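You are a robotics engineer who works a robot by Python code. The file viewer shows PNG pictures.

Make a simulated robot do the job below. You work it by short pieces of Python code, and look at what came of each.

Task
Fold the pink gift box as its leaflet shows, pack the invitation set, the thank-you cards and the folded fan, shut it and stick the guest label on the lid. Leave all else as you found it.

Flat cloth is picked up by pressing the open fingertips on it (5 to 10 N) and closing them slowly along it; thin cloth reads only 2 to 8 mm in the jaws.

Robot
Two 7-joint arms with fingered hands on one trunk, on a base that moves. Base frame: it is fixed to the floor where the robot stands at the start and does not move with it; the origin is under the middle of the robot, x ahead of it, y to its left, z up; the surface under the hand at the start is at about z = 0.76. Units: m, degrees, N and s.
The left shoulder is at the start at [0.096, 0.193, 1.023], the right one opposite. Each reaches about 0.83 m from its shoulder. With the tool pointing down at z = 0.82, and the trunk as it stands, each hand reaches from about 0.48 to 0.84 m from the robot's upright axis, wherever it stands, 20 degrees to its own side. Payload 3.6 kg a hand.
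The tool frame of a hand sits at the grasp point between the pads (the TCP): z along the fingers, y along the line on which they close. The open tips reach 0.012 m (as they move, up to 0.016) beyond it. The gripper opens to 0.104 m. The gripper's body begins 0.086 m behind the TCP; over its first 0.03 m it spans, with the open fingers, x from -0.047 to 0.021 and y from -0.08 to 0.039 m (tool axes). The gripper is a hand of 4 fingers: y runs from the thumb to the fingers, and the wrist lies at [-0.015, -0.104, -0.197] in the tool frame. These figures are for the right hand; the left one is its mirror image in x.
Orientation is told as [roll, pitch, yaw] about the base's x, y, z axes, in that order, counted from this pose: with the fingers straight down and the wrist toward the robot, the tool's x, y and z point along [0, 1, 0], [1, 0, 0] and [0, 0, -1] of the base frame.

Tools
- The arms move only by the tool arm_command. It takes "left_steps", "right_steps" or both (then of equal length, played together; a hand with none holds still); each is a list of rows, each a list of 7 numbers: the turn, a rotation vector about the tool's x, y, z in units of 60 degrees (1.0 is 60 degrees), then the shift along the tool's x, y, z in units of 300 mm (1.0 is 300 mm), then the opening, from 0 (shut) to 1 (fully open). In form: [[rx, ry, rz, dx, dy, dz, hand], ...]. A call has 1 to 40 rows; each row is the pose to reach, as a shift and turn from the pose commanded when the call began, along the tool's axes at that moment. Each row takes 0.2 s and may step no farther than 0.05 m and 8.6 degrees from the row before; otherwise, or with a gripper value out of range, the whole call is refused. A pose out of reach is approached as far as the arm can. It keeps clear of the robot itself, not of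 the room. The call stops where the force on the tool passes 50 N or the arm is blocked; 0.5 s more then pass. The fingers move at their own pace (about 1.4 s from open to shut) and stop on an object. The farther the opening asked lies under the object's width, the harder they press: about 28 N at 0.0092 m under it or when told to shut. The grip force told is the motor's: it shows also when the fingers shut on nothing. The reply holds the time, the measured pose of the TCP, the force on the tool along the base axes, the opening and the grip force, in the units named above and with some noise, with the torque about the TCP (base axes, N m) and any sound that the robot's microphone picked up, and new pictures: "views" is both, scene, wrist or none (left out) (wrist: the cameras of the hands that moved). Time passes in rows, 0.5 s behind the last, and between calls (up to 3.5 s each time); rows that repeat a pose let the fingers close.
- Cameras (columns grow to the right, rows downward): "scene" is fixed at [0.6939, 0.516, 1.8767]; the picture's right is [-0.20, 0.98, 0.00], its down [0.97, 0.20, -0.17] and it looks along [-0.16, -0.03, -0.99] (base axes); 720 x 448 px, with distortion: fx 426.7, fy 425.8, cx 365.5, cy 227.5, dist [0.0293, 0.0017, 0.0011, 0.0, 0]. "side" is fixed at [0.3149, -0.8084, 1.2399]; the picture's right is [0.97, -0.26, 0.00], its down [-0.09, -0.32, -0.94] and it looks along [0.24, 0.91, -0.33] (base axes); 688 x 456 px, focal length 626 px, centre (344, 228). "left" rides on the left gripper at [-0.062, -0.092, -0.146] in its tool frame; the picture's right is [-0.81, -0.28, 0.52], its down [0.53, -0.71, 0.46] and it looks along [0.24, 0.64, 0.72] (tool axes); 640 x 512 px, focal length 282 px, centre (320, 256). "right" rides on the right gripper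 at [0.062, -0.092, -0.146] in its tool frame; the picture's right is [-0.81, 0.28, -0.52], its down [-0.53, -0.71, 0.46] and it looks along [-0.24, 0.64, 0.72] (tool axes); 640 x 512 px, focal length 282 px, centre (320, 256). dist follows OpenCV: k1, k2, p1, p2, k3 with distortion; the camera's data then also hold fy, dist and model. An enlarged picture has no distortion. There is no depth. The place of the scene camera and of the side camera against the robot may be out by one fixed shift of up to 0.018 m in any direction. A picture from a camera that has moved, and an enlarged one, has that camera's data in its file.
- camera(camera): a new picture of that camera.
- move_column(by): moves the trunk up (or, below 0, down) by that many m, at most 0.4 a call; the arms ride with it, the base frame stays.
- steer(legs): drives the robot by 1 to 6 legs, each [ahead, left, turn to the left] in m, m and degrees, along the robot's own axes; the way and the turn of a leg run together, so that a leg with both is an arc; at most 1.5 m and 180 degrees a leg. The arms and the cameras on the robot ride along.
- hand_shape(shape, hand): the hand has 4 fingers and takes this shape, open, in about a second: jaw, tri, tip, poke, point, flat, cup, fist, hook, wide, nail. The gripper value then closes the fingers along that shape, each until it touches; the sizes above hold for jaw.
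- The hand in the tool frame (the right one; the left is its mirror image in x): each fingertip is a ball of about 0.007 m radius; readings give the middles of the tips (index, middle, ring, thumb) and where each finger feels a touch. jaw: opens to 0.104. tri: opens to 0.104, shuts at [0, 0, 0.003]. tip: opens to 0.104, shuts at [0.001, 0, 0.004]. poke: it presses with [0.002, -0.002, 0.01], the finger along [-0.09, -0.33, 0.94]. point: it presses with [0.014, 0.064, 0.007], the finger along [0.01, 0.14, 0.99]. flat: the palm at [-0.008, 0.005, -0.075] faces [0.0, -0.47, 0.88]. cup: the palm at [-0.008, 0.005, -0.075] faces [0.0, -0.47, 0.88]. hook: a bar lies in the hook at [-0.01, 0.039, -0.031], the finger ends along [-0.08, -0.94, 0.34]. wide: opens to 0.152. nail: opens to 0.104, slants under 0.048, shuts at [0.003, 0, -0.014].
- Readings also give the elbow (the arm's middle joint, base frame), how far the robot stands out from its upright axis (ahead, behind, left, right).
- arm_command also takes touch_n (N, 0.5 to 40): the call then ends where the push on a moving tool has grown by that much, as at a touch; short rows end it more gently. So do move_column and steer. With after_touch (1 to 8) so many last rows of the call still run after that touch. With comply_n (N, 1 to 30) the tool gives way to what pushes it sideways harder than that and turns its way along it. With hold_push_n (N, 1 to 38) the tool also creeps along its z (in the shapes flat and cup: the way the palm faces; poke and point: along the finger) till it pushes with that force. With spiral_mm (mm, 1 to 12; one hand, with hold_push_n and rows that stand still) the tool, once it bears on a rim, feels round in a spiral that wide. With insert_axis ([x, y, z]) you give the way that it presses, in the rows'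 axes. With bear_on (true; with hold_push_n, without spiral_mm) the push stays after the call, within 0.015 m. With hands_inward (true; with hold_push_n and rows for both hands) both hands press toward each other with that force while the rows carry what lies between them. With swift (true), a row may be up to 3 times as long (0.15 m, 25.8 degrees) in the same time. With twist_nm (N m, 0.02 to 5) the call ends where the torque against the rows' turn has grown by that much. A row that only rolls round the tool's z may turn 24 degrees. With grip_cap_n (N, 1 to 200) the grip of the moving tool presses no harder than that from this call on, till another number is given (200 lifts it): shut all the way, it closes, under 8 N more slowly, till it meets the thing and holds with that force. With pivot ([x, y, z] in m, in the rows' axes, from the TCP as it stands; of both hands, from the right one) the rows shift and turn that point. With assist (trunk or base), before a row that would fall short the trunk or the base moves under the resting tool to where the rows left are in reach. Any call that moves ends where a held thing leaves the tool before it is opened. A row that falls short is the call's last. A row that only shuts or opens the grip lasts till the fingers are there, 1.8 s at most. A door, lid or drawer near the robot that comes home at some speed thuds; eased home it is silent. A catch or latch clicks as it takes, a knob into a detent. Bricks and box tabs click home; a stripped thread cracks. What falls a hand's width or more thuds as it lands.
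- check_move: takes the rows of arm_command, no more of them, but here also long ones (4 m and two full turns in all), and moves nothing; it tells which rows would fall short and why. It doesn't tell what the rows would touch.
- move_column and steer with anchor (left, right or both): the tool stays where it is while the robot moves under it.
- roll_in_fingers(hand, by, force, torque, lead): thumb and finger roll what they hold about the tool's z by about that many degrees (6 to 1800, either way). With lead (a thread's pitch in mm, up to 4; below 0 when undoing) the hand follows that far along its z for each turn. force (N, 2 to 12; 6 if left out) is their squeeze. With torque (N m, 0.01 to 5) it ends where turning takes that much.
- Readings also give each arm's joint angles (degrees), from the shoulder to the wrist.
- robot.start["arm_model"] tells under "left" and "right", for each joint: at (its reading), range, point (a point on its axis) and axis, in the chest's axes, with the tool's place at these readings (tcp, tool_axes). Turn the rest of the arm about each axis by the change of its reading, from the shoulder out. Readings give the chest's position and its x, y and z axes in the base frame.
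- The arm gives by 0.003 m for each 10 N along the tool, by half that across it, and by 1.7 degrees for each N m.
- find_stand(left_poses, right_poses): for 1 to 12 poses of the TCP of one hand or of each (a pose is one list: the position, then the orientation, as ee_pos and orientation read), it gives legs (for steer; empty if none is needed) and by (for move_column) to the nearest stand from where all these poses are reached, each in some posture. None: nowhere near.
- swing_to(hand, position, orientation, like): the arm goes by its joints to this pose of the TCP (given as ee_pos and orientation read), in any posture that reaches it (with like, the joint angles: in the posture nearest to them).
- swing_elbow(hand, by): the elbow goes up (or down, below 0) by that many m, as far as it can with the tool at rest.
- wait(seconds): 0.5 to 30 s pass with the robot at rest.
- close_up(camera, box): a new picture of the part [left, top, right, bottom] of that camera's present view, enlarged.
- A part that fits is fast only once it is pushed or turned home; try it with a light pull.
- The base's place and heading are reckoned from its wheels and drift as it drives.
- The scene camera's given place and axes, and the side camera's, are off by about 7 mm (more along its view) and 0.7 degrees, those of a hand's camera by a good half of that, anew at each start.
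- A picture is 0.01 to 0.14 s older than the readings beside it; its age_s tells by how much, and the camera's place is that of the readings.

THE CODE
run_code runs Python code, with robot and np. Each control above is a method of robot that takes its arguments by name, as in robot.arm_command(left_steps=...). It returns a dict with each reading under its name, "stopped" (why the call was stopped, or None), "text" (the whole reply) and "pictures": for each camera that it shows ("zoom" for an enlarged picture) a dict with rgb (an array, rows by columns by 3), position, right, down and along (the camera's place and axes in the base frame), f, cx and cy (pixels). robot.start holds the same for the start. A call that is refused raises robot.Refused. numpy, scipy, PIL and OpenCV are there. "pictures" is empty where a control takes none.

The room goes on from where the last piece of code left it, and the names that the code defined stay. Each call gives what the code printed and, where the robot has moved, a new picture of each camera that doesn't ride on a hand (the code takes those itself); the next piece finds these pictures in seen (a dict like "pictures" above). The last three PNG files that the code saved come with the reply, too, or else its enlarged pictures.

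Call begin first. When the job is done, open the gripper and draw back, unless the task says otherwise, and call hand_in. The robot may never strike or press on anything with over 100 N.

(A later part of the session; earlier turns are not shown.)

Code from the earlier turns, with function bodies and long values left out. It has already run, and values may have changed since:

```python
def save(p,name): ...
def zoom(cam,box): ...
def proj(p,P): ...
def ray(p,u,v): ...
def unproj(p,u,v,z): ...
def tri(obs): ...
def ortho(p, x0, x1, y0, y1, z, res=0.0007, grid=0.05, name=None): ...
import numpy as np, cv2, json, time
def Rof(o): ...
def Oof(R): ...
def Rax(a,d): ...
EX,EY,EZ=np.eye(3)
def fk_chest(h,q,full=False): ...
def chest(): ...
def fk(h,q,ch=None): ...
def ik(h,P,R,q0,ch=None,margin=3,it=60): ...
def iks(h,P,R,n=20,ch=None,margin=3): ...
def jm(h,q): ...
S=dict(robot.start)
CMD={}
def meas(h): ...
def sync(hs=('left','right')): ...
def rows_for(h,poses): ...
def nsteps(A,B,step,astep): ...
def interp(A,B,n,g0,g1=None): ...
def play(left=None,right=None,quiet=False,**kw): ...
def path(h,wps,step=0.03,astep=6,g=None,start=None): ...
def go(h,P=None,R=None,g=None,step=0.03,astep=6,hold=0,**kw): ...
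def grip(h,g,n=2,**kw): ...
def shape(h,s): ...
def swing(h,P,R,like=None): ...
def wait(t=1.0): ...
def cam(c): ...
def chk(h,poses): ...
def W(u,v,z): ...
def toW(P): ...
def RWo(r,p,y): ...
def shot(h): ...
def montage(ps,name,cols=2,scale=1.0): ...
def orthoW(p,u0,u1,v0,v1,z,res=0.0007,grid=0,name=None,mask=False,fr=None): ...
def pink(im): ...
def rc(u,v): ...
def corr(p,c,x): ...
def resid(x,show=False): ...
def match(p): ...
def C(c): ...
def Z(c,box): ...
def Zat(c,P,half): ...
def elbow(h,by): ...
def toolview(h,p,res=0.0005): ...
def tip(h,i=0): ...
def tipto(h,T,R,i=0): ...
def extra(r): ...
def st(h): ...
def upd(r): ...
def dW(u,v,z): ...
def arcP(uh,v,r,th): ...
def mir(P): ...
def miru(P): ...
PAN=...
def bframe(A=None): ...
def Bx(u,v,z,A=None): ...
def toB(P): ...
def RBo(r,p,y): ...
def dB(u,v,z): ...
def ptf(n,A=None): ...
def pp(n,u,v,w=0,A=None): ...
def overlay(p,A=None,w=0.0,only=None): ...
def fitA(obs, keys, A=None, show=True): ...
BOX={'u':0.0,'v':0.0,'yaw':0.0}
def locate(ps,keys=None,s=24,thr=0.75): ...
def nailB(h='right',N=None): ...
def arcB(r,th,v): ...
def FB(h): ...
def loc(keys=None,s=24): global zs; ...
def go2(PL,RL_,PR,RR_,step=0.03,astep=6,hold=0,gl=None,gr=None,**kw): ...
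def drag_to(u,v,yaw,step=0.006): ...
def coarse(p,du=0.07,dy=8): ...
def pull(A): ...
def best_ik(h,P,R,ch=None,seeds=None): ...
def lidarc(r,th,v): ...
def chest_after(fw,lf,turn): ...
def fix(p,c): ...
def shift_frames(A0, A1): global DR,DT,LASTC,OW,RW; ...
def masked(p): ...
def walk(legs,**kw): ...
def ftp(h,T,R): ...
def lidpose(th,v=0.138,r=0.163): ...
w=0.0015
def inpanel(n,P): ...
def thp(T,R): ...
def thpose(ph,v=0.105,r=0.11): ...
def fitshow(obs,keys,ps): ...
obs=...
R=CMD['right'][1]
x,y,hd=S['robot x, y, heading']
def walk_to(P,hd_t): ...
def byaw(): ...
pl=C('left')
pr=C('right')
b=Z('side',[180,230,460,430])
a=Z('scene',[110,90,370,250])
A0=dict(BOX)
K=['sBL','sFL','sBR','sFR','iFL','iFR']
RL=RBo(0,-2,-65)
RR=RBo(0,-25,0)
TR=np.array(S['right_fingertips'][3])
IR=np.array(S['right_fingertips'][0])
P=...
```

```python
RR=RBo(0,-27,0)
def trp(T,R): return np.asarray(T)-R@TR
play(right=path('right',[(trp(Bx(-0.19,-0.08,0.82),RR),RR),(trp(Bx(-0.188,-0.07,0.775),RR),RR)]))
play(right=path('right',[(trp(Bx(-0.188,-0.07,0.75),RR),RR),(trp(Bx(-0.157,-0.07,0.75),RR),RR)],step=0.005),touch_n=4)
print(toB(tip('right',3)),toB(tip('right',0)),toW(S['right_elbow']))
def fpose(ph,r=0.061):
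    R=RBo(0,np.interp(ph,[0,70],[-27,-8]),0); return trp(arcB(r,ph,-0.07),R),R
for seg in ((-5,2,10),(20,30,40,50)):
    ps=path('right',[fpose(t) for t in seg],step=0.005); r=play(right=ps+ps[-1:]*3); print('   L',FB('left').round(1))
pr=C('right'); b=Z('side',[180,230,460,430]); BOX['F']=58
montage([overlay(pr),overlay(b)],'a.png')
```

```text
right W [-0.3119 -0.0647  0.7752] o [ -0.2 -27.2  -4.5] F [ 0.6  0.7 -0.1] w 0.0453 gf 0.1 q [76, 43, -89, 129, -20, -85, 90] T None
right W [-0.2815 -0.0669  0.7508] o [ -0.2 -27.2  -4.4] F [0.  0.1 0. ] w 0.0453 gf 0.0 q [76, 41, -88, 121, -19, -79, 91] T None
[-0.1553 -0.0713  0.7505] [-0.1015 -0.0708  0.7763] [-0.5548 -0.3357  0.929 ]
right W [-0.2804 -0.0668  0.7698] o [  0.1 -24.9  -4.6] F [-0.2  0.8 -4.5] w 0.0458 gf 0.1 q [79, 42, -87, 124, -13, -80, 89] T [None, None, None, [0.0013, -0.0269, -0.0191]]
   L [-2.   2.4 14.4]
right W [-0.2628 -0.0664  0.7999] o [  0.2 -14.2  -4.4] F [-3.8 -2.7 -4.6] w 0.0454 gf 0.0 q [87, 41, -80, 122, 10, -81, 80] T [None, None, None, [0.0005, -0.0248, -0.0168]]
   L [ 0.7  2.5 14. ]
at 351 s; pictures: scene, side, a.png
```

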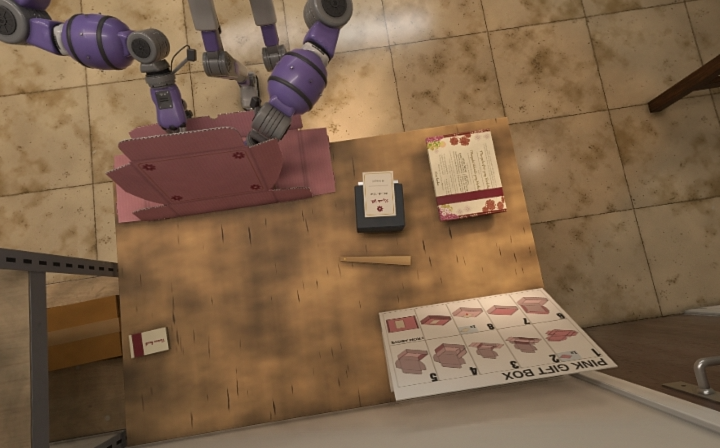

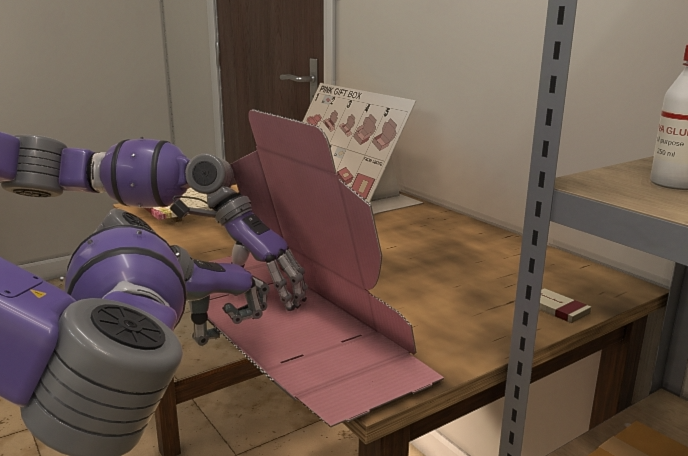

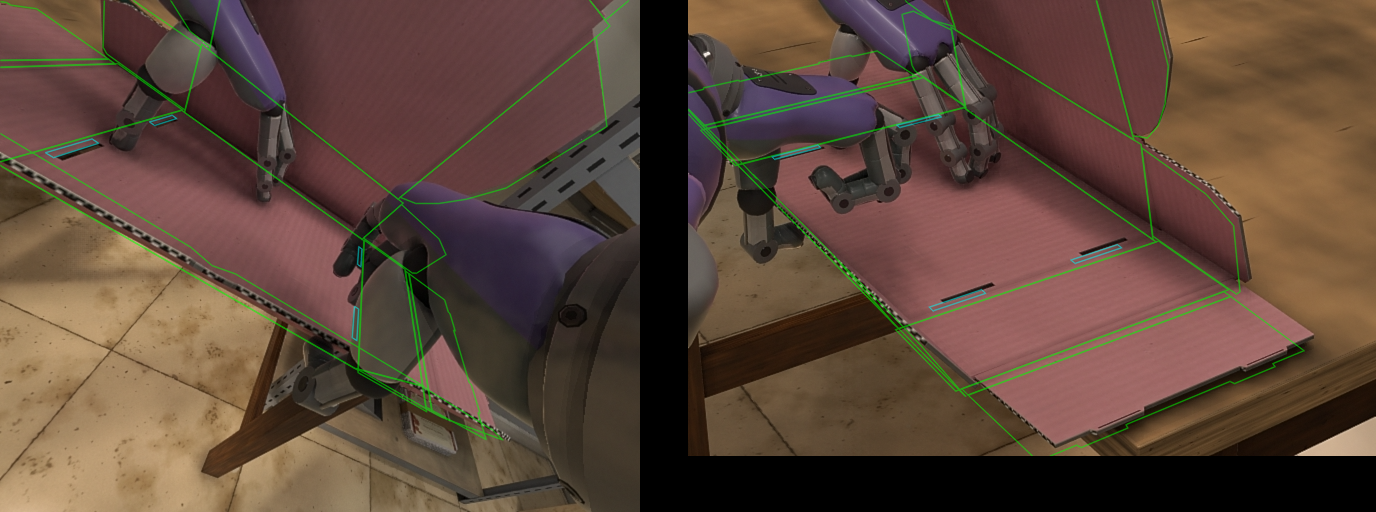

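```python
sync('left'); play(left=[(CMD['left'][0],CMD['left'][1],1.0)]*8,hold_push_n=22,bear_on=True)
def fpose(ph,r=0.063):
    R=RBo(0,np.interp(ph,[0,70],[-27,-8]),0); t=np.radians(ph)
    return trp(Bx(-0.093-r*np.cos(t),np.interp(ph,[50,80],[-0.07,-0.058]),0.7615+r*np.sin(t)),R),R
for seg in ((58,66,74),(82,90,98),(106,114)):
    ps=path('right',[fpose(t) for t in seg],step=0.006); r=play(right=ps+ps[-1:]*3); print('   L',FB('left').round(1))
b0=Z('side',[180,230,460,430]); pl0=C('left')
ps=path('right',[fpose(t) for t in range(106,55,-8)],step=0.008); r=play(right=ps+ps[-1:]*3); wait(1.5)
pr=C('right'); pl=C('left'); b=Z('side',[180,230,460,430]); locate([b,masked(pl)],K,s=24)
BOX['F']=122; o=[overlay(pl0),overlay(b0)]; BOX['F']=90
montage(o+[overlay(pl),overlay(b)],'a.png')
```

```text
left W [-0.1473  0.053   0.772 ] o [  0.7  -1.8 -69.6] F [-1.4  1.4 21.7] w 0.0946 gf 0.0 q [93, 27, -65, 69, 82, -56, -34] T [None, [0.0074, 0.0615, 0.0121], None, [-0.0033, -0.0649, 0.0078]]
right W [-0.2378 -0.0595  0.8113] o [ 0.2 -8.7 -4.5] F [-3.2 -1.  -2.1] w 0.0459 gf 0.0 q [91, 37, -78, 115, 21, -81, 75] T [None, None, None, [0.0015, -0.0247, -0.0151]]
   L [ 0.8  1.2 20.4]
right W [-0.2132 -0.0589  0.8136] o [ 0.3 -8.6 -4.5] F [-3.3 -0.3 -1.6] w 0.0458 gf 0.0 q [92, 35, -76, 110, 23, -78, 73] T [None, None, None, [-0.0019, -0.0255, -0.0072]]
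   L [ 2.5 -1.  22.4]
right W [-0.1955 -0.0603  0.8108] o [-0.1 -8.1 -4.5] F [-4.1  0.5  0.1] w 0.0458 gf 0.2 q [94, 33, -77, 105, 24, -76, 71] T [None, None, None, [-0.0017, -0.0258, -0.0056]]
   L [ 2.9 -2.1 22.2]
right W [-0.2534 -0.0643  0.8053] o [ -0.2 -11.5  -4.6] F [-0.1  0.5  0. ] w 0.0457 gf 0.0 q [89, 39, -79, 120, 16, -82, 78] T None
box [-149.5   -8.2   -2.5] n 7 [ 0.6  2.1  0.5  1.8  0.8  0.2 27.9]
at 371 s; pictures: scene, side, a.png
```

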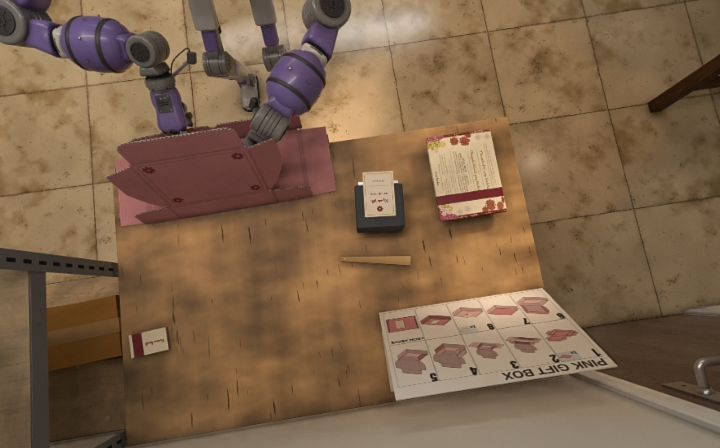

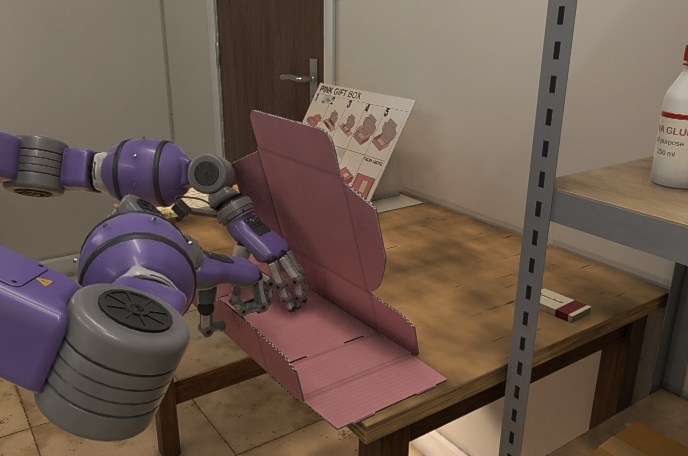

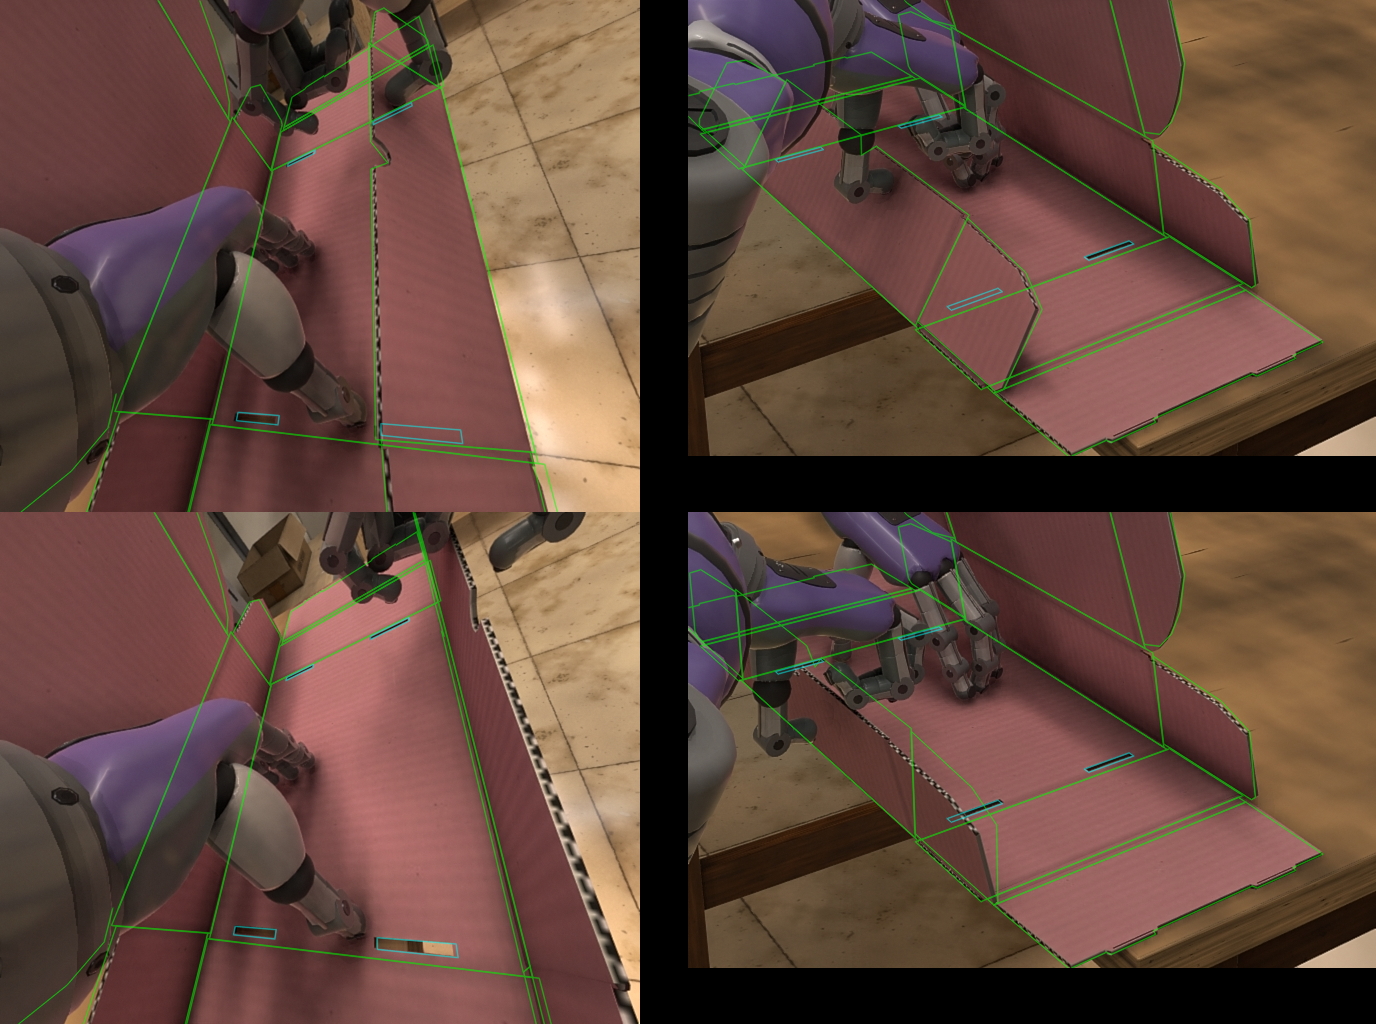

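```python
BOX.update(fitA([(b,'eFR',(-0.152,-0.22,0),(976-688,830-512)),(pl,'F',(-0.17,0.011,0),(484,621-512))],['F']))
def fpose(ph,r=0.062):
    R=RBo(0,-8,0); t=np.radians(ph)
    return trp(Bx(-0.096-r*np.cos(t),-0.058,0.7615+r*np.sin(t)),R),R
ps=path('right',[fpose(t) for t in range(66,116,8)],step=0.012); r=play(right=ps)
for t in (122,129):
    ps=path('right',[fpose(t)],step=0.004); r=play(right=ps+ps[-1:]*3); print('   L',FB('left').round(1))
wait(3); st('right'); pl0=C('left')
ps=path('right',[fpose(t) for t in range(120,60,-8)],step=0.008); r=play(right=ps+ps[-1:]*3); wait(1.5)
pr=C('right'); pl=C('left'); b=Z('side',[180,230,460,430]); locate([b,masked(pl)],K,s=24)
BOX['F']=136; o=[overlay(pl0)]; BOX['F']=90
montage(o+[overlay(pl),overlay(b)],'a.png')
```

```text
{'F': 77.8303} res mm [2.  1.9]
right W [-0.191  -0.0653  0.8087] o [ 0.  -8.3 -2.7] F [-4.3  0.6  1.5] w 0.0468 gf 0.0 q [94, 34, -77, 104, 25, -73, 69] T [None, None, None, [-0.0023, -0.0276, -0.0063]]
right W [-0.1847 -0.0636  0.806 ] o [ 0.  -8.3 -2.7] F [-3.4 -1.1  1.4] w 0.0456 gf 0.0 q [93, 33, -77, 102, 25, -72, 68] T [None, None, None, [-0.0031, -0.0251, -0.0066]]
   L [ 0.9  0.7 21.9]
right W [-0.1778 -0.0663  0.8026] o [ 0.  -8.3 -2.7] F [-4.9 -2.   3.7] w 0.0465 gf 0.1 q [93, 33, -77, 100, 25, -71, 68] T [None, None, None, [-0.0019, -0.0267, -0.0055]]
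   L [ 1.7  0.1 21.3]
right W [-0.1787 -0.0645  0.8011] o [ 0.  -8.3 -2.7] F [-4.5  1.   3.8] w 0.046 gf 0.2 q [93, 33, -77, 100, 25, -71, 68] T [None, None, None, [-0.0015, -0.0258, -0.0058]]
right W [-0.2436 -0.063   0.8073] o [-0.1 -8.3 -2.7] F [0.  0.1 0.4] w 0.0457 gf 0.0 q [91, 38, -78, 116, 22, -80, 74] T None
box [-147.5   -7.6   -2.7] n 5 [ 0.7  0.7  0.2  0.5 10.4]
at 391 s; pictures: scene, side, a.png
```

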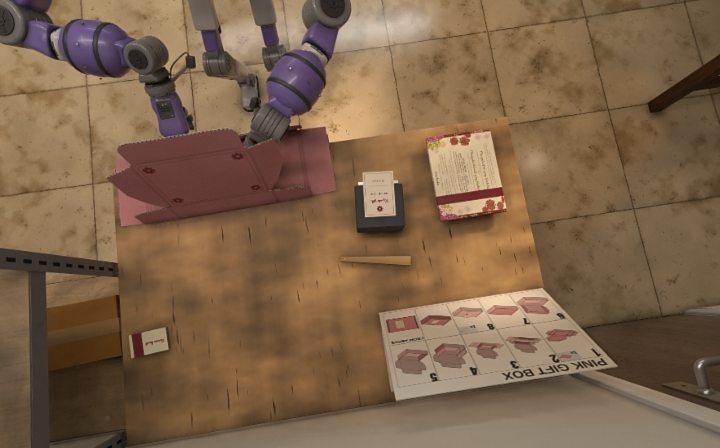

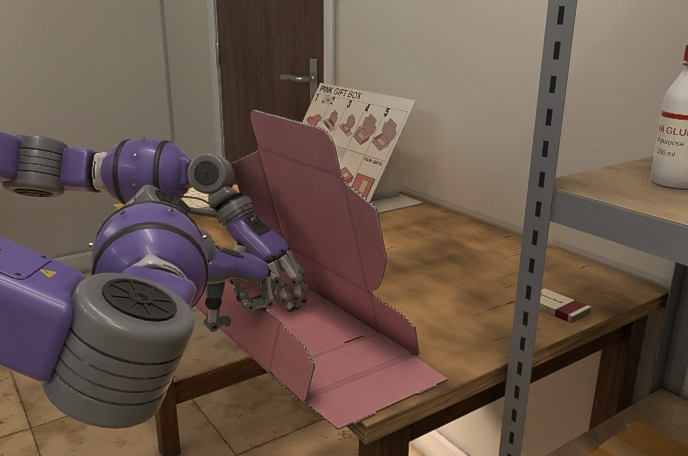

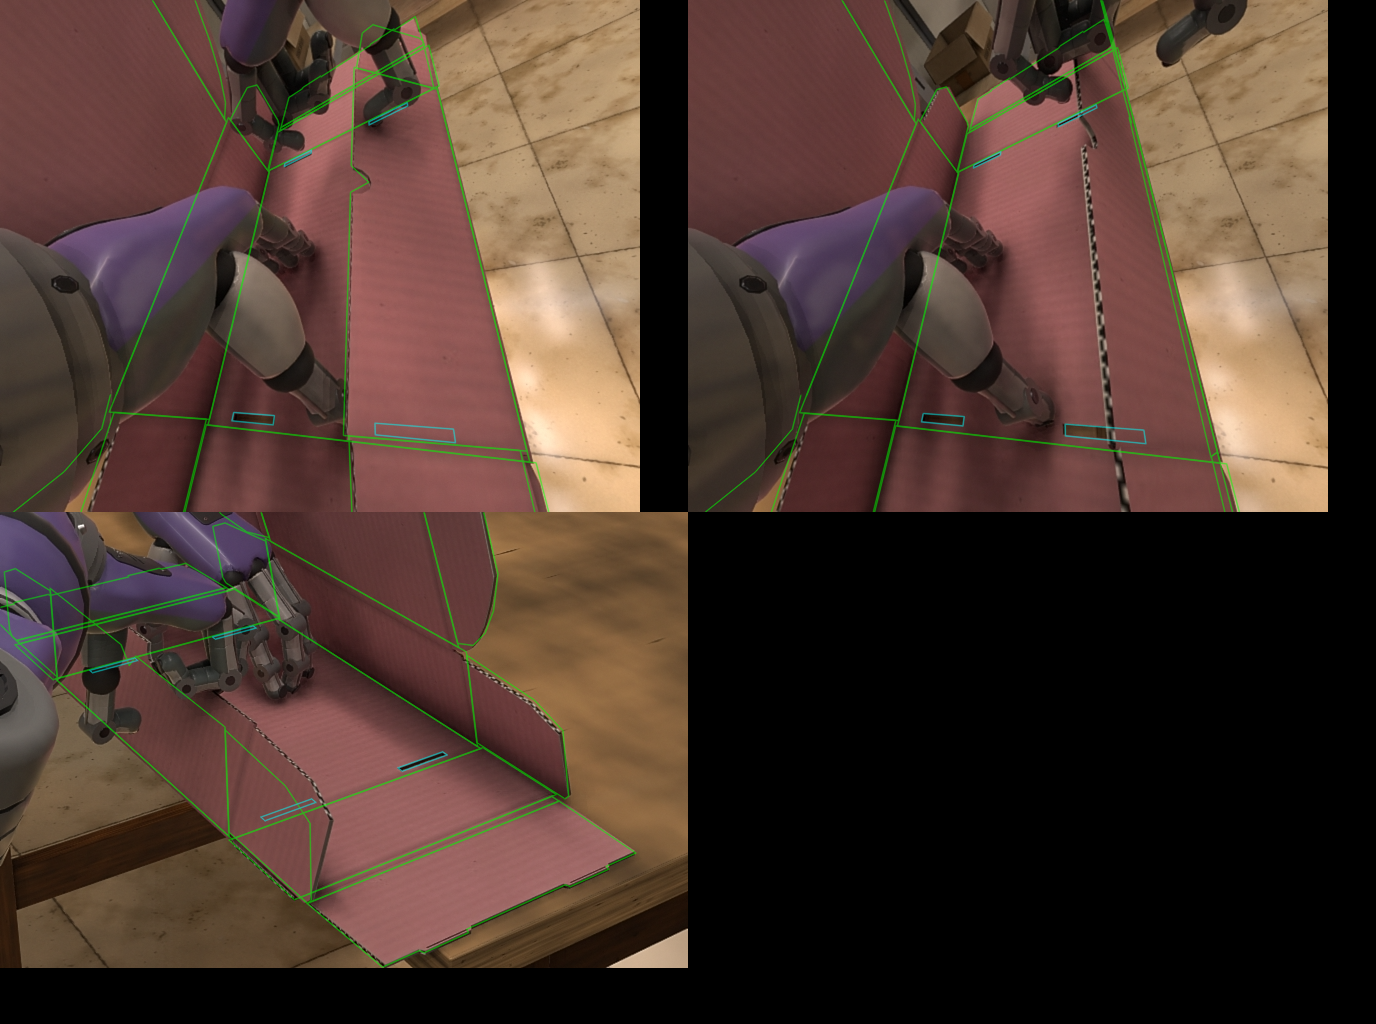

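```python
BOX.update(fitA([(b,'eFR',(-0.152,-0.22,0),(332,820-512)),(pl,'F',(-0.17,0.011,0),(1084-688,148))],['F']))
def ipose(ph,r=0.066):
    R=RBo(0,-2,0); t=np.radians(ph)
    return Bx(-0.096-r*np.cos(t),-0.058,0.7615+r*np.sin(t))-R@IR,R
ps=path('right',[ipose(t) for t in (118,108,98,88,80,74)],step=0.006); r=play(right=ps+ps[-1:]*6)
pl0=C('left')
ps=path('right',[ipose(t) for t in (85,100,115)],step=0.008); r=play(right=ps+ps[-1:]*3); wait(1.5)
pl=C('left'); b=Z('side',[180,230,460,430])
BOX['F']=66; o=[overlay(pl0)]; BOX['F']=90
montage(o+[overlay(pl)],'a.png')
```

```text
{'F': 106.3061} res mm [1.8 2. ]
right W [-0.2934 -0.0611  0.8123] o [ 0.1 -2.5 -2.7] F [1.5 0.6 0.5] w 0.0449 gf 0.1 q [91, 40, -77, 124, 28, -86, 76] T [[-0.001, 0.0241, -0.0097], None, None, None]
right W [-0.2495 -0.0625  0.8102] o [ 0.  -2.7 -2.7] F [0.  0.1 2.6] w 0.0457 gf 0.0 q [93, 37, -77, 114, 30, -81, 72] T [None, [-0.0105, 0.0021, -0.0242], None, None]
at 404 s; pictures: scene, side, a.png
```

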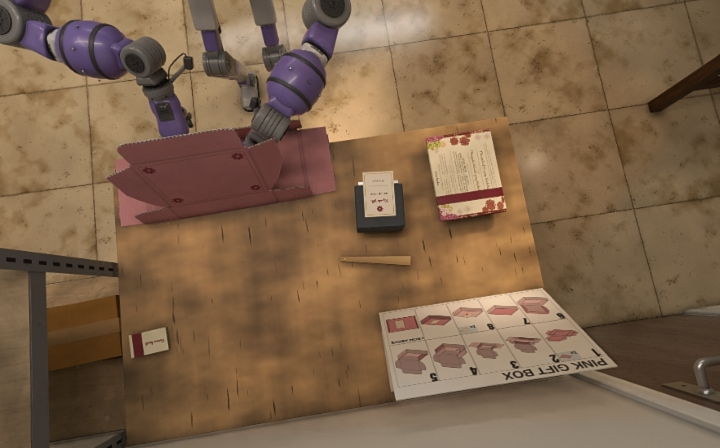

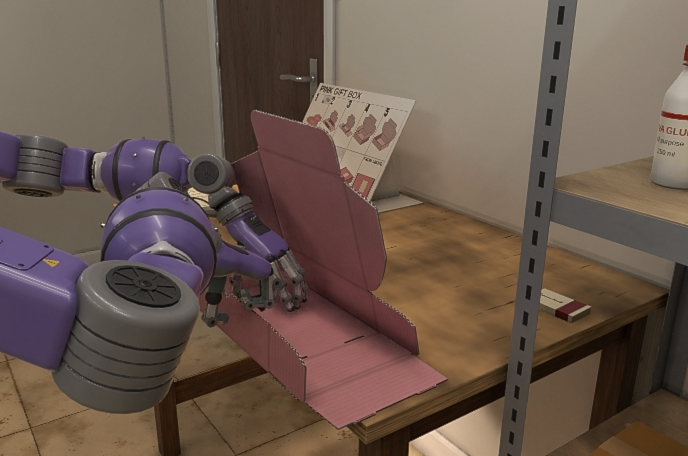

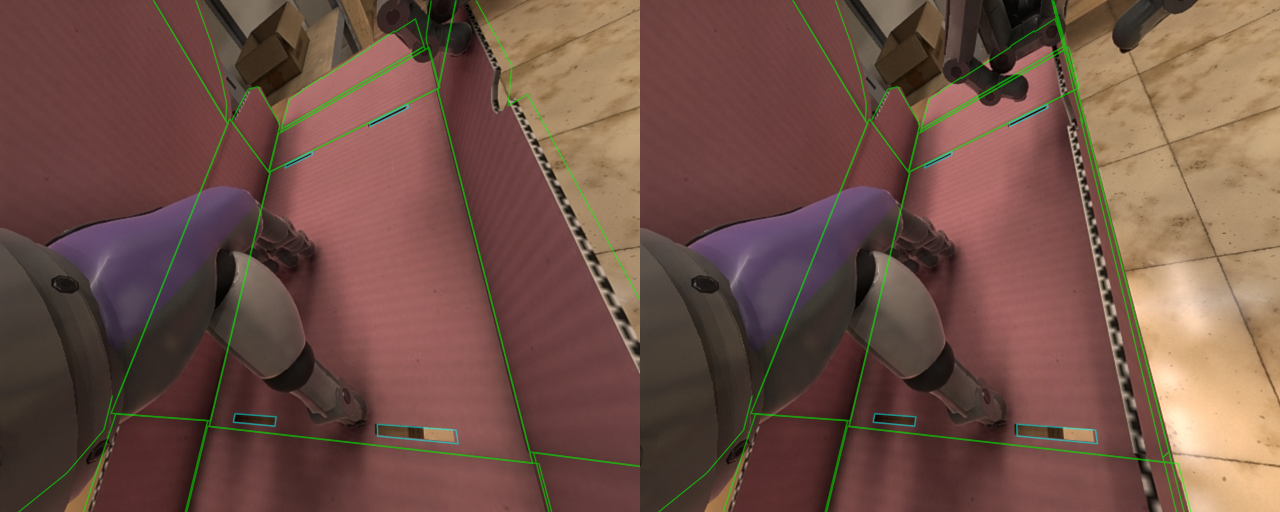

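```python
go('right',CMD['right'][0]+dB(0.0,0,0.035),step=0.008); wait(2)
pl=C('left'); b=Z('side',[230,280,400,410]); pr=C('right')
BOX['F']=100
montage([overlay(pl),overlay(b)],'a.png')
```

```text
right W [-0.2472 -0.0621  0.8422] o [ 0.1 -2.5 -2.7] F [ 0.1 -1.   0.2] w 0.0457 gf 0.2 q [96, 38, -74, 116, 34, -85, 70] T None
at 412 s; pictures: scene, side, a.png
```

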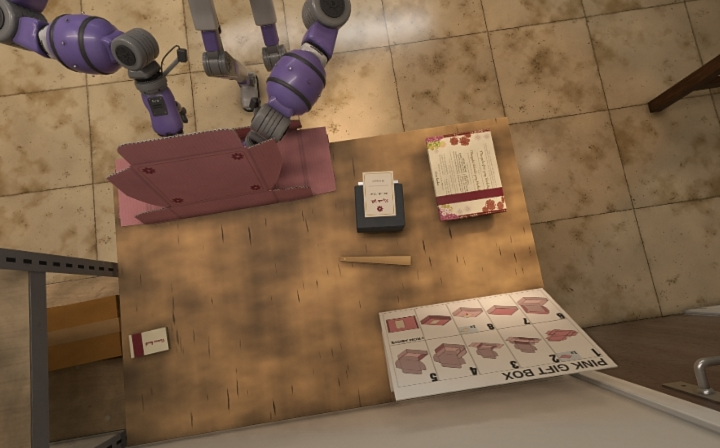

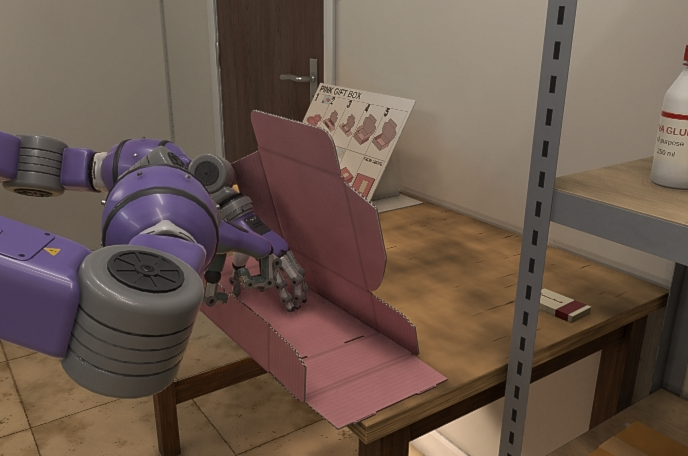

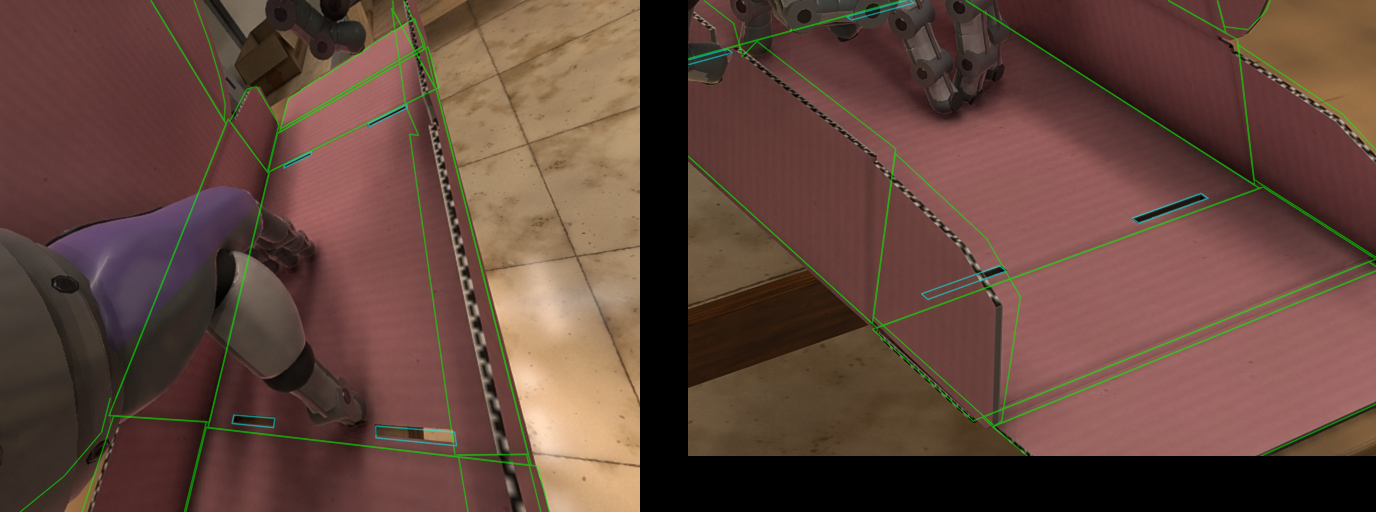

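```python
ZM=0.763
def overlay(p,A=None,w=0.0,only=None,both=False):
    im=np.ascontiguousarray(p['rgb']).copy(); ov=im.copy()
    def draw(P,col):
        P=np.array(P); Q=np.vstack([P,P[:1]])
        for a,b in zip(Q[:-1],Q[1:]):
            if min((a-p['position'])@p['along'],(b-p['position'])@p['along'])<0.02: continue
            uv=np.clip(proj(p,[a,b]),-5000,5000); cv2.line(ov,tuple((uv[0]*16).astype(int)),tuple((uv[1]*16).astype(int)),col,1,cv2.LINE_AA,4)
    for n in PAN:
        if only and n not in only: continue
        draw([pp(n,u,v,w,A) for u,v in PAN[n][3]],(0,255,0))
    for su in (1,-1):
        for sv in (1,-1): draw([pp('base',su*u,sv*v,0,A) for u,v in ((0.0335,0.1225),(0.0705,0.1225),(0.0705,0.1275),(0.0335,0.1275))],(0,255,255))
    return (0.5*im+0.5*ov).astype(np.uint8)
BOX['F']=92
go('right',Bx(-0.19,-0.2,0.88),RBo(0,0,25))
shape('right','point'); wait(1.5)
PT={'right':np.array([0.0143,0.063,0.0005]),'left':np.array([-0.0137,0.063,0.001])}; print(S['right_fingertips'][0])
def ptp(h,T,R): return np.asarray(T)-R@PT[h]
def earpose(name,beta,rho=0.07,z=0.785,off=0.0095):
    su=-1 if name[1]=='F' else 1; sv=1 if name[2]=='L' else -1; h='left' if sv>0 else 'right'
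    t=np.radians(beta); d=np.array([-su*np.sin(t),sv*np.cos(t)]); n=np.array([su*np.cos(t),sv*np.sin(t)])
    T=np.array([su*0.096,sv*0.128])+rho*d+off*n
    yaw=np.interp(beta,[0,60,110],[25,50,80]) if su<0 else np.interp(beta,[0,45,90,125],[85,62,48,45])
    R=RBo(0,0,-sv*yaw); return ptp(h,Bx(T[0],T[1],z),R),R
P,R=earpose('eFR',-15)
play(right=path('right',[(P+[0,0,0.06],R),(P,R)]))
for seg in ((-5,5,15,25,35,45),(55,65,75,85,95),(105,113,120)):
    ps=path('right',[earpose('eFR',t) for t in seg],step=0.008); r=play(right=ps+ps[-1:]*3)
    if np.linalg.norm(S['right_force'])>6: break
pl0=C('left'); wait(1.5)
ps=path('right',[earpose('eFR',t) for t in range(110,55,-10)],step=0.01); r=play(right=ps+ps[-1:]*3); wait(1)
pl=C('left'); pr=C('right')
BOX['eFR']=120; o=[overlay(pl0)]; BOX['eFR']=90
montage(o+[overlay(pl),overlay(pr)],'a.png')
```

```text
right W [-0.3488 -0.1966  0.8789] o [-0.2 -0.3 22.5] F [-0.5 -0.3 -0.8] w 0.0457 gf 0.1 q [95, 78, -68, 132, 65, -57, 30] T None
[0.0136, 0.0634, -0.0001]
right W [-0.3336 -0.2343  0.7866] o [-0.1 -0.1 22.4] F [-0.3  0.7  0.8] w 0.0001 gf 0.0 q [88, 76, -78, 120, 58, -41, 24] T None
right W [-0.2464 -0.2414  0.7857] o [-0.3 -0.3 41.1] F [-0.7 -0.8  0.1] w 0.0001 gf 0.1 q [94, 61, -75, 92, 90, -46, -24] T [[0.0112, 0.0709, -0.0029], None, None, None]
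right W [-0.1896 -0.2005  0.7859] o [-0.4 -0.4 68.4] F [-0.3 -0.9  0.6] w 0.0958 gf 0.0 q [98, 41, -71, 63, 106, -64, -64] T [[0.0188, 0.0687, -0.0029], None, None, None]
right W [-0.1808 -0.1718  0.787 ] o [-0.3 -0.3 77.4] F [-0.2 -0.5 -0.2] w 0.0958 gf 0.0 q [99, 34, -71, 56, 107, -70, -72] T [[0.0195, 0.07, -0.0046], None, None, None]
right W [-0.2262 -0.2337  0.7859] o [-0.4 -0.1 47.5] F [-0.3 -0.2  1.1] w 0.0 gf 0.0 q [96, 56, -75, 85, 96, -49, -35] T None
at 439 s; pictures: scene, side, a.png
```

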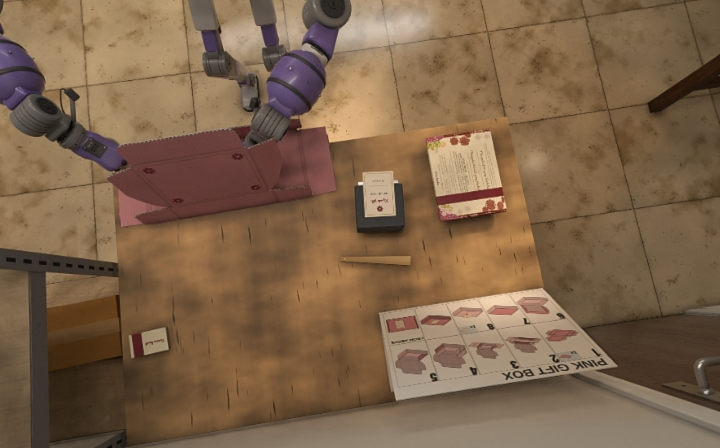

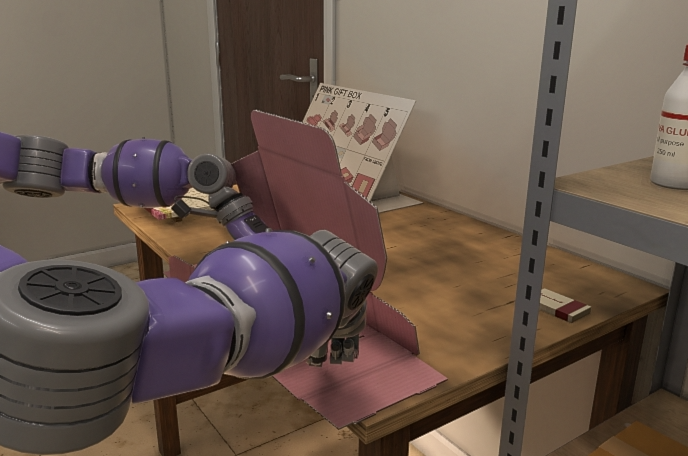

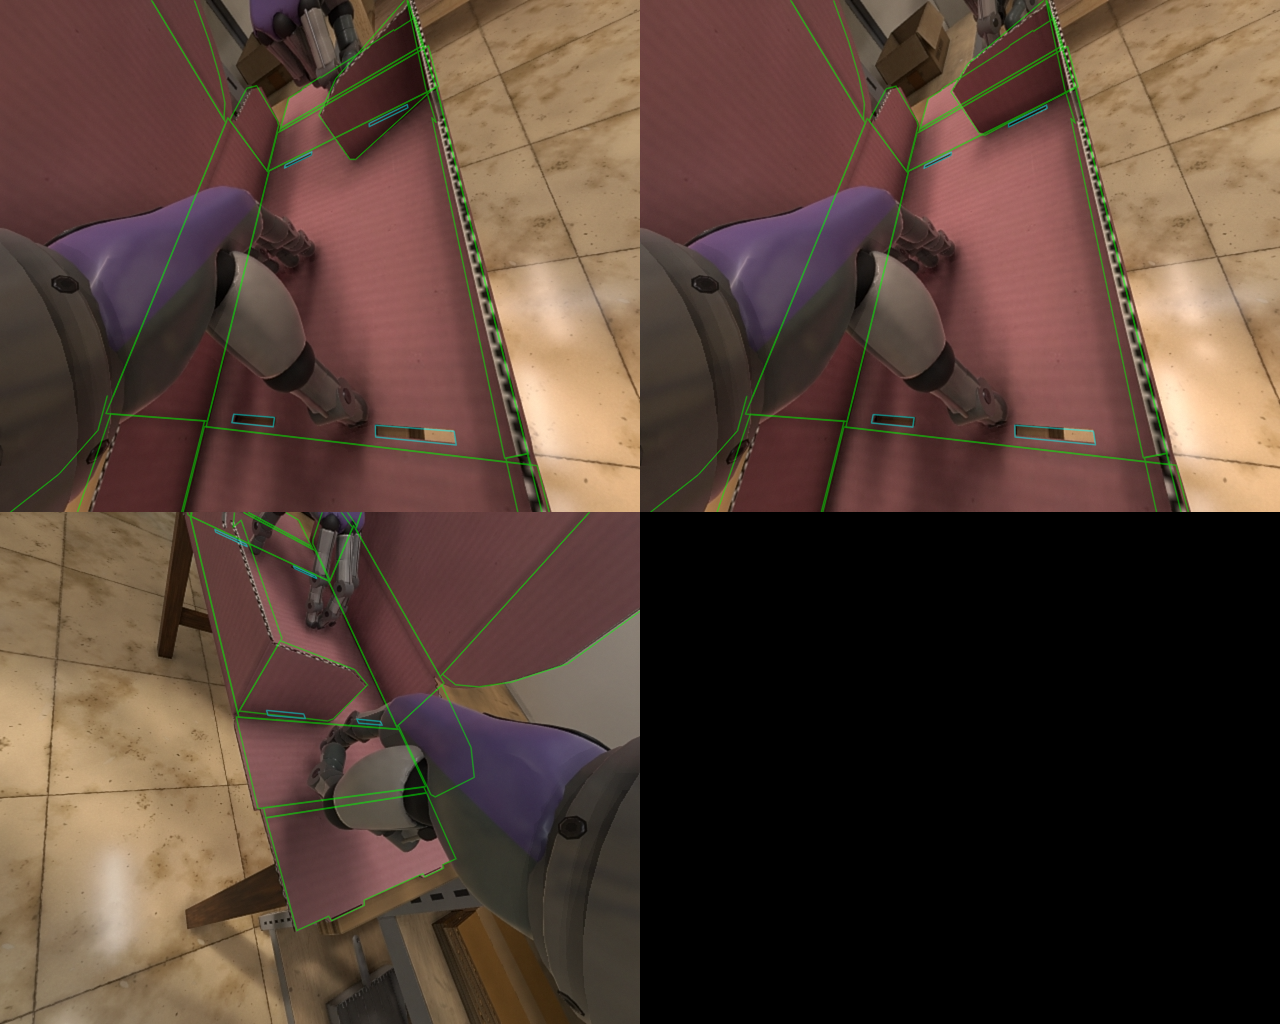

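```python
def earpose(name,beta,rho=0.07,z=0.785,off=0.0095):
    su=-1 if name[1]=='F' else 1; sv=1 if name[2]=='L' else -1; h='left' if sv>0 else 'right'
    if su>0: rho=np.interp(beta,[20,70],[0.077,0.07]); z=0.781
    t=np.radians(beta); d=np.array([-su*np.sin(t),sv*np.cos(t)]); n=np.array([su*np.cos(t),sv*np.sin(t)])
    T=np.array([su*0.096,sv*0.128])+rho*d+off*n
    yaw=np.interp(beta,[0,60,110],[25,50,80]) if su<0 else np.interp(beta,[0,45,90,125],[76,60,48,45])
    R=RBo(0,0,-sv*yaw); return ptp(h,Bx(T[0],T[1],z),R),R
P,R=earpose('eBR',-8)
ps=path('right',[(ptp('right',Bx(0.0,-0.21,0.845),RBo(0,0,60)),RBo(0,0,60)),(P+[0,0,0.065],R)],step=0.02)
r=play(right=ps,touch_n=6)
print(toW(fk('right',S['right_joint angles'])[2][5]))
a=Z('scene',[60,120,260,260]); pr=C('right'); montage([a,overlay(pr)],'a.png')
```

```text
!! right off by 0.0868 m 9.8 deg
  >> right hand out of reach, approached as far as the arm can: row 8 (row 8: the arm is stretched; short by 0.008 m and 1.0 degrees)
right W [-0.132  -0.2773  0.847 ] o [-0.4 -0.4 63.5] F [-0.9 -0.5 -0.4] w 0.0 gf 0.0 q [113, 22, -67, 10, 107, -81, -87] T None
[-0.1661 -0.3777  1.0433]
at 449 s; pictures: scene, side, a.png
```

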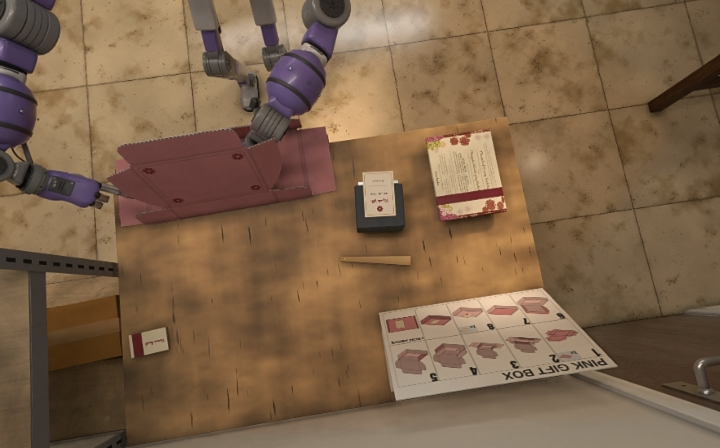

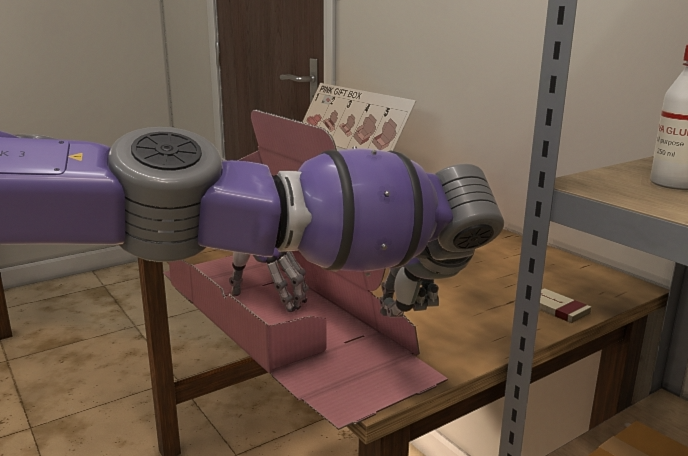

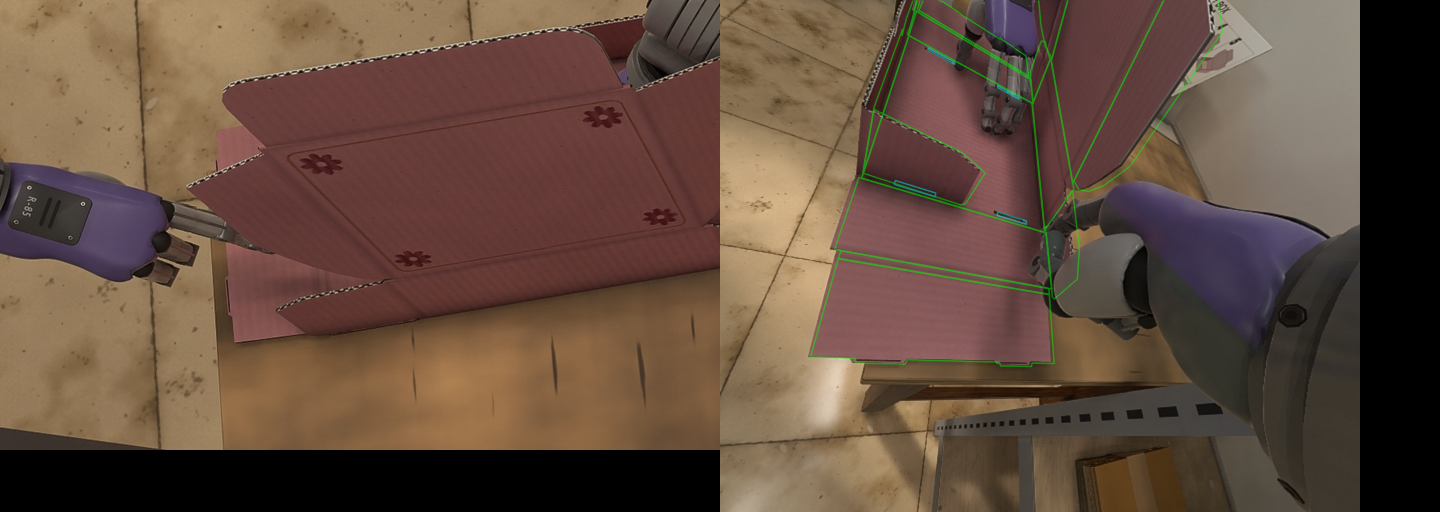

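```python
ZM=0.7615; BOX['F']=90
tests=[('right',*earpose('eBR',-8)),('right',earpose('eBR',-8)[0]+[0,0,0.065],earpose('eBR',-8)[1]),('right',*earpose('eBR',120)),('left',*earpose('eBL',-8)),('left',*earpose('eFL',-15)),('left',*earpose('eFL',50)),
('left',Bx(0,0.06,0.772),RBo(0,-2,-65)),('right',Bx(0,-0.06,0.772),RBo(0,-2,65)),('right',Bx(-0.08,-0.25,0.76),RBo(0,-27,85)),('right',Bx(-0.08,-0.12,0.9),RBo(0,-20,85)),('right',Bx(-0.01,-0.24,0.88),RBo(0,-15,90)),('right',Bx(-0.01,-0.128,0.785),RBo(0,0,90))]
for fw in (0.09,0.11,0.13,0.15):
    out=[]
    for h,P,R in tests:
        q=best_ik(h,P,R,chest_after(fw,0,0)); out.append(None if q is None else (int(jm(h,q)),int(q[3])))
    print(fw,out)
print(toB([*S['robot x, y, heading'][:2],0]),S['robot x, y, heading'][2]-byaw())
```

```text
0.09 [None, None, (44, 99), (37, 39), None, (22, 121), (47, 96), (52, 91), (34, 69), (39, 104), (31, 66), (51, 79)]
0.11 [None, (25, 27), (39, 104), (47, 51), None, (18, 125), (42, 101), (47, 96), (34, 75), (34, 109), (33, 73), (53, 86)]
0.13 [(33, 35), (37, 44), (34, 109), (50, 60), None, (14, 129), (37, 106), (41, 102), (32, 80), (30, 113), (34, 80), (52, 91)]
0.15 [(42, 48), (38, 54), (30, 113), (50, 68), None, (10, 133), (32, 111), (37, 106), (29, 85), (25, 118), (34, 85), (46, 97)]
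[-0.6265  0.0437  0.    ] -3.514090826118178
at 449 s; pictures: none, as the robot has not moved
```

```python
go('right',ptp('right',Bx(-0.02,-0.22,0.87),RBo(0,0,60)),RBo(0,0,60))
sync('left'); go('left',CMD['left'][0]+[0,0,0.025],step=0.008)
x,y,hd=S['robot x, y, heading']; d=Rax(EZ,hd).T@(Bx(-0.495,0.005,0)-[x,y,0])
walk([[float(d[0]),float(d[1]),3.0]],anchor='both'); st('left'); st('right')
wait(0.5); pl=C('left'); pr=C('right'); b=Z('side',[230,250,460,420])
A0=dict(BOX); K=['sBL','sFL','sBR','sFR','iFL','iFR','iBR','iBL']
for p in (masked(pl),masked(pr),b):
    BOX.update(A0); locate([p],K,s=30)
BOX.update(A0)
montage([overlay(pl),overlay(pr)],'a.png')
```

```text
right W [-0.198  -0.2903  0.8712] o [-0.2  0.6 57.1] F [0.2 0.5 0.9] w 0.0 gf 0.1 q [104, 51, -66, 66, 105, -72, -56] T None
  !! left off by 0.0138 m 0.7 deg
left W [-0.1475  0.0537  0.7829] o [  0.2  -2.2 -69.6] F [ 1.3  0.6 -0.1] w 0.0997 gf 0.1 q [93, 28, -64, 70, 82, -57, -32] T None
[-0.0202, -0.0723, 20.9] None 
left W [-0.1496  0.0531  0.7832] o [ -0.1  -2.2 -69.3] F [ 0.4 -0.5  0.4] w 0.0997 gf 0.1 q [84, 44, -67, 107, 72, -54, -12] T None
right W [-0.1979 -0.2905  0.8708] o [ 0.1  0.5 57. ] F [ 0.3  0.3 -0.5] w 0.0 gf 0.1 q [94, 80, -67, 109, 106, -57, -39] T None
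box [-146.6   -7.3   -2.4] n 5 [0.7 1.8 0.4 0.7 0.4]
box [-150.2   -7.7   -2.3] n 3 [3.  0.3 0.8]
box [-148.7   -8.2   -2.3] n 5 [19.9  0.3 14.9  0.3 14.7]
at 458 s; pictures: scene, side, a.png
```

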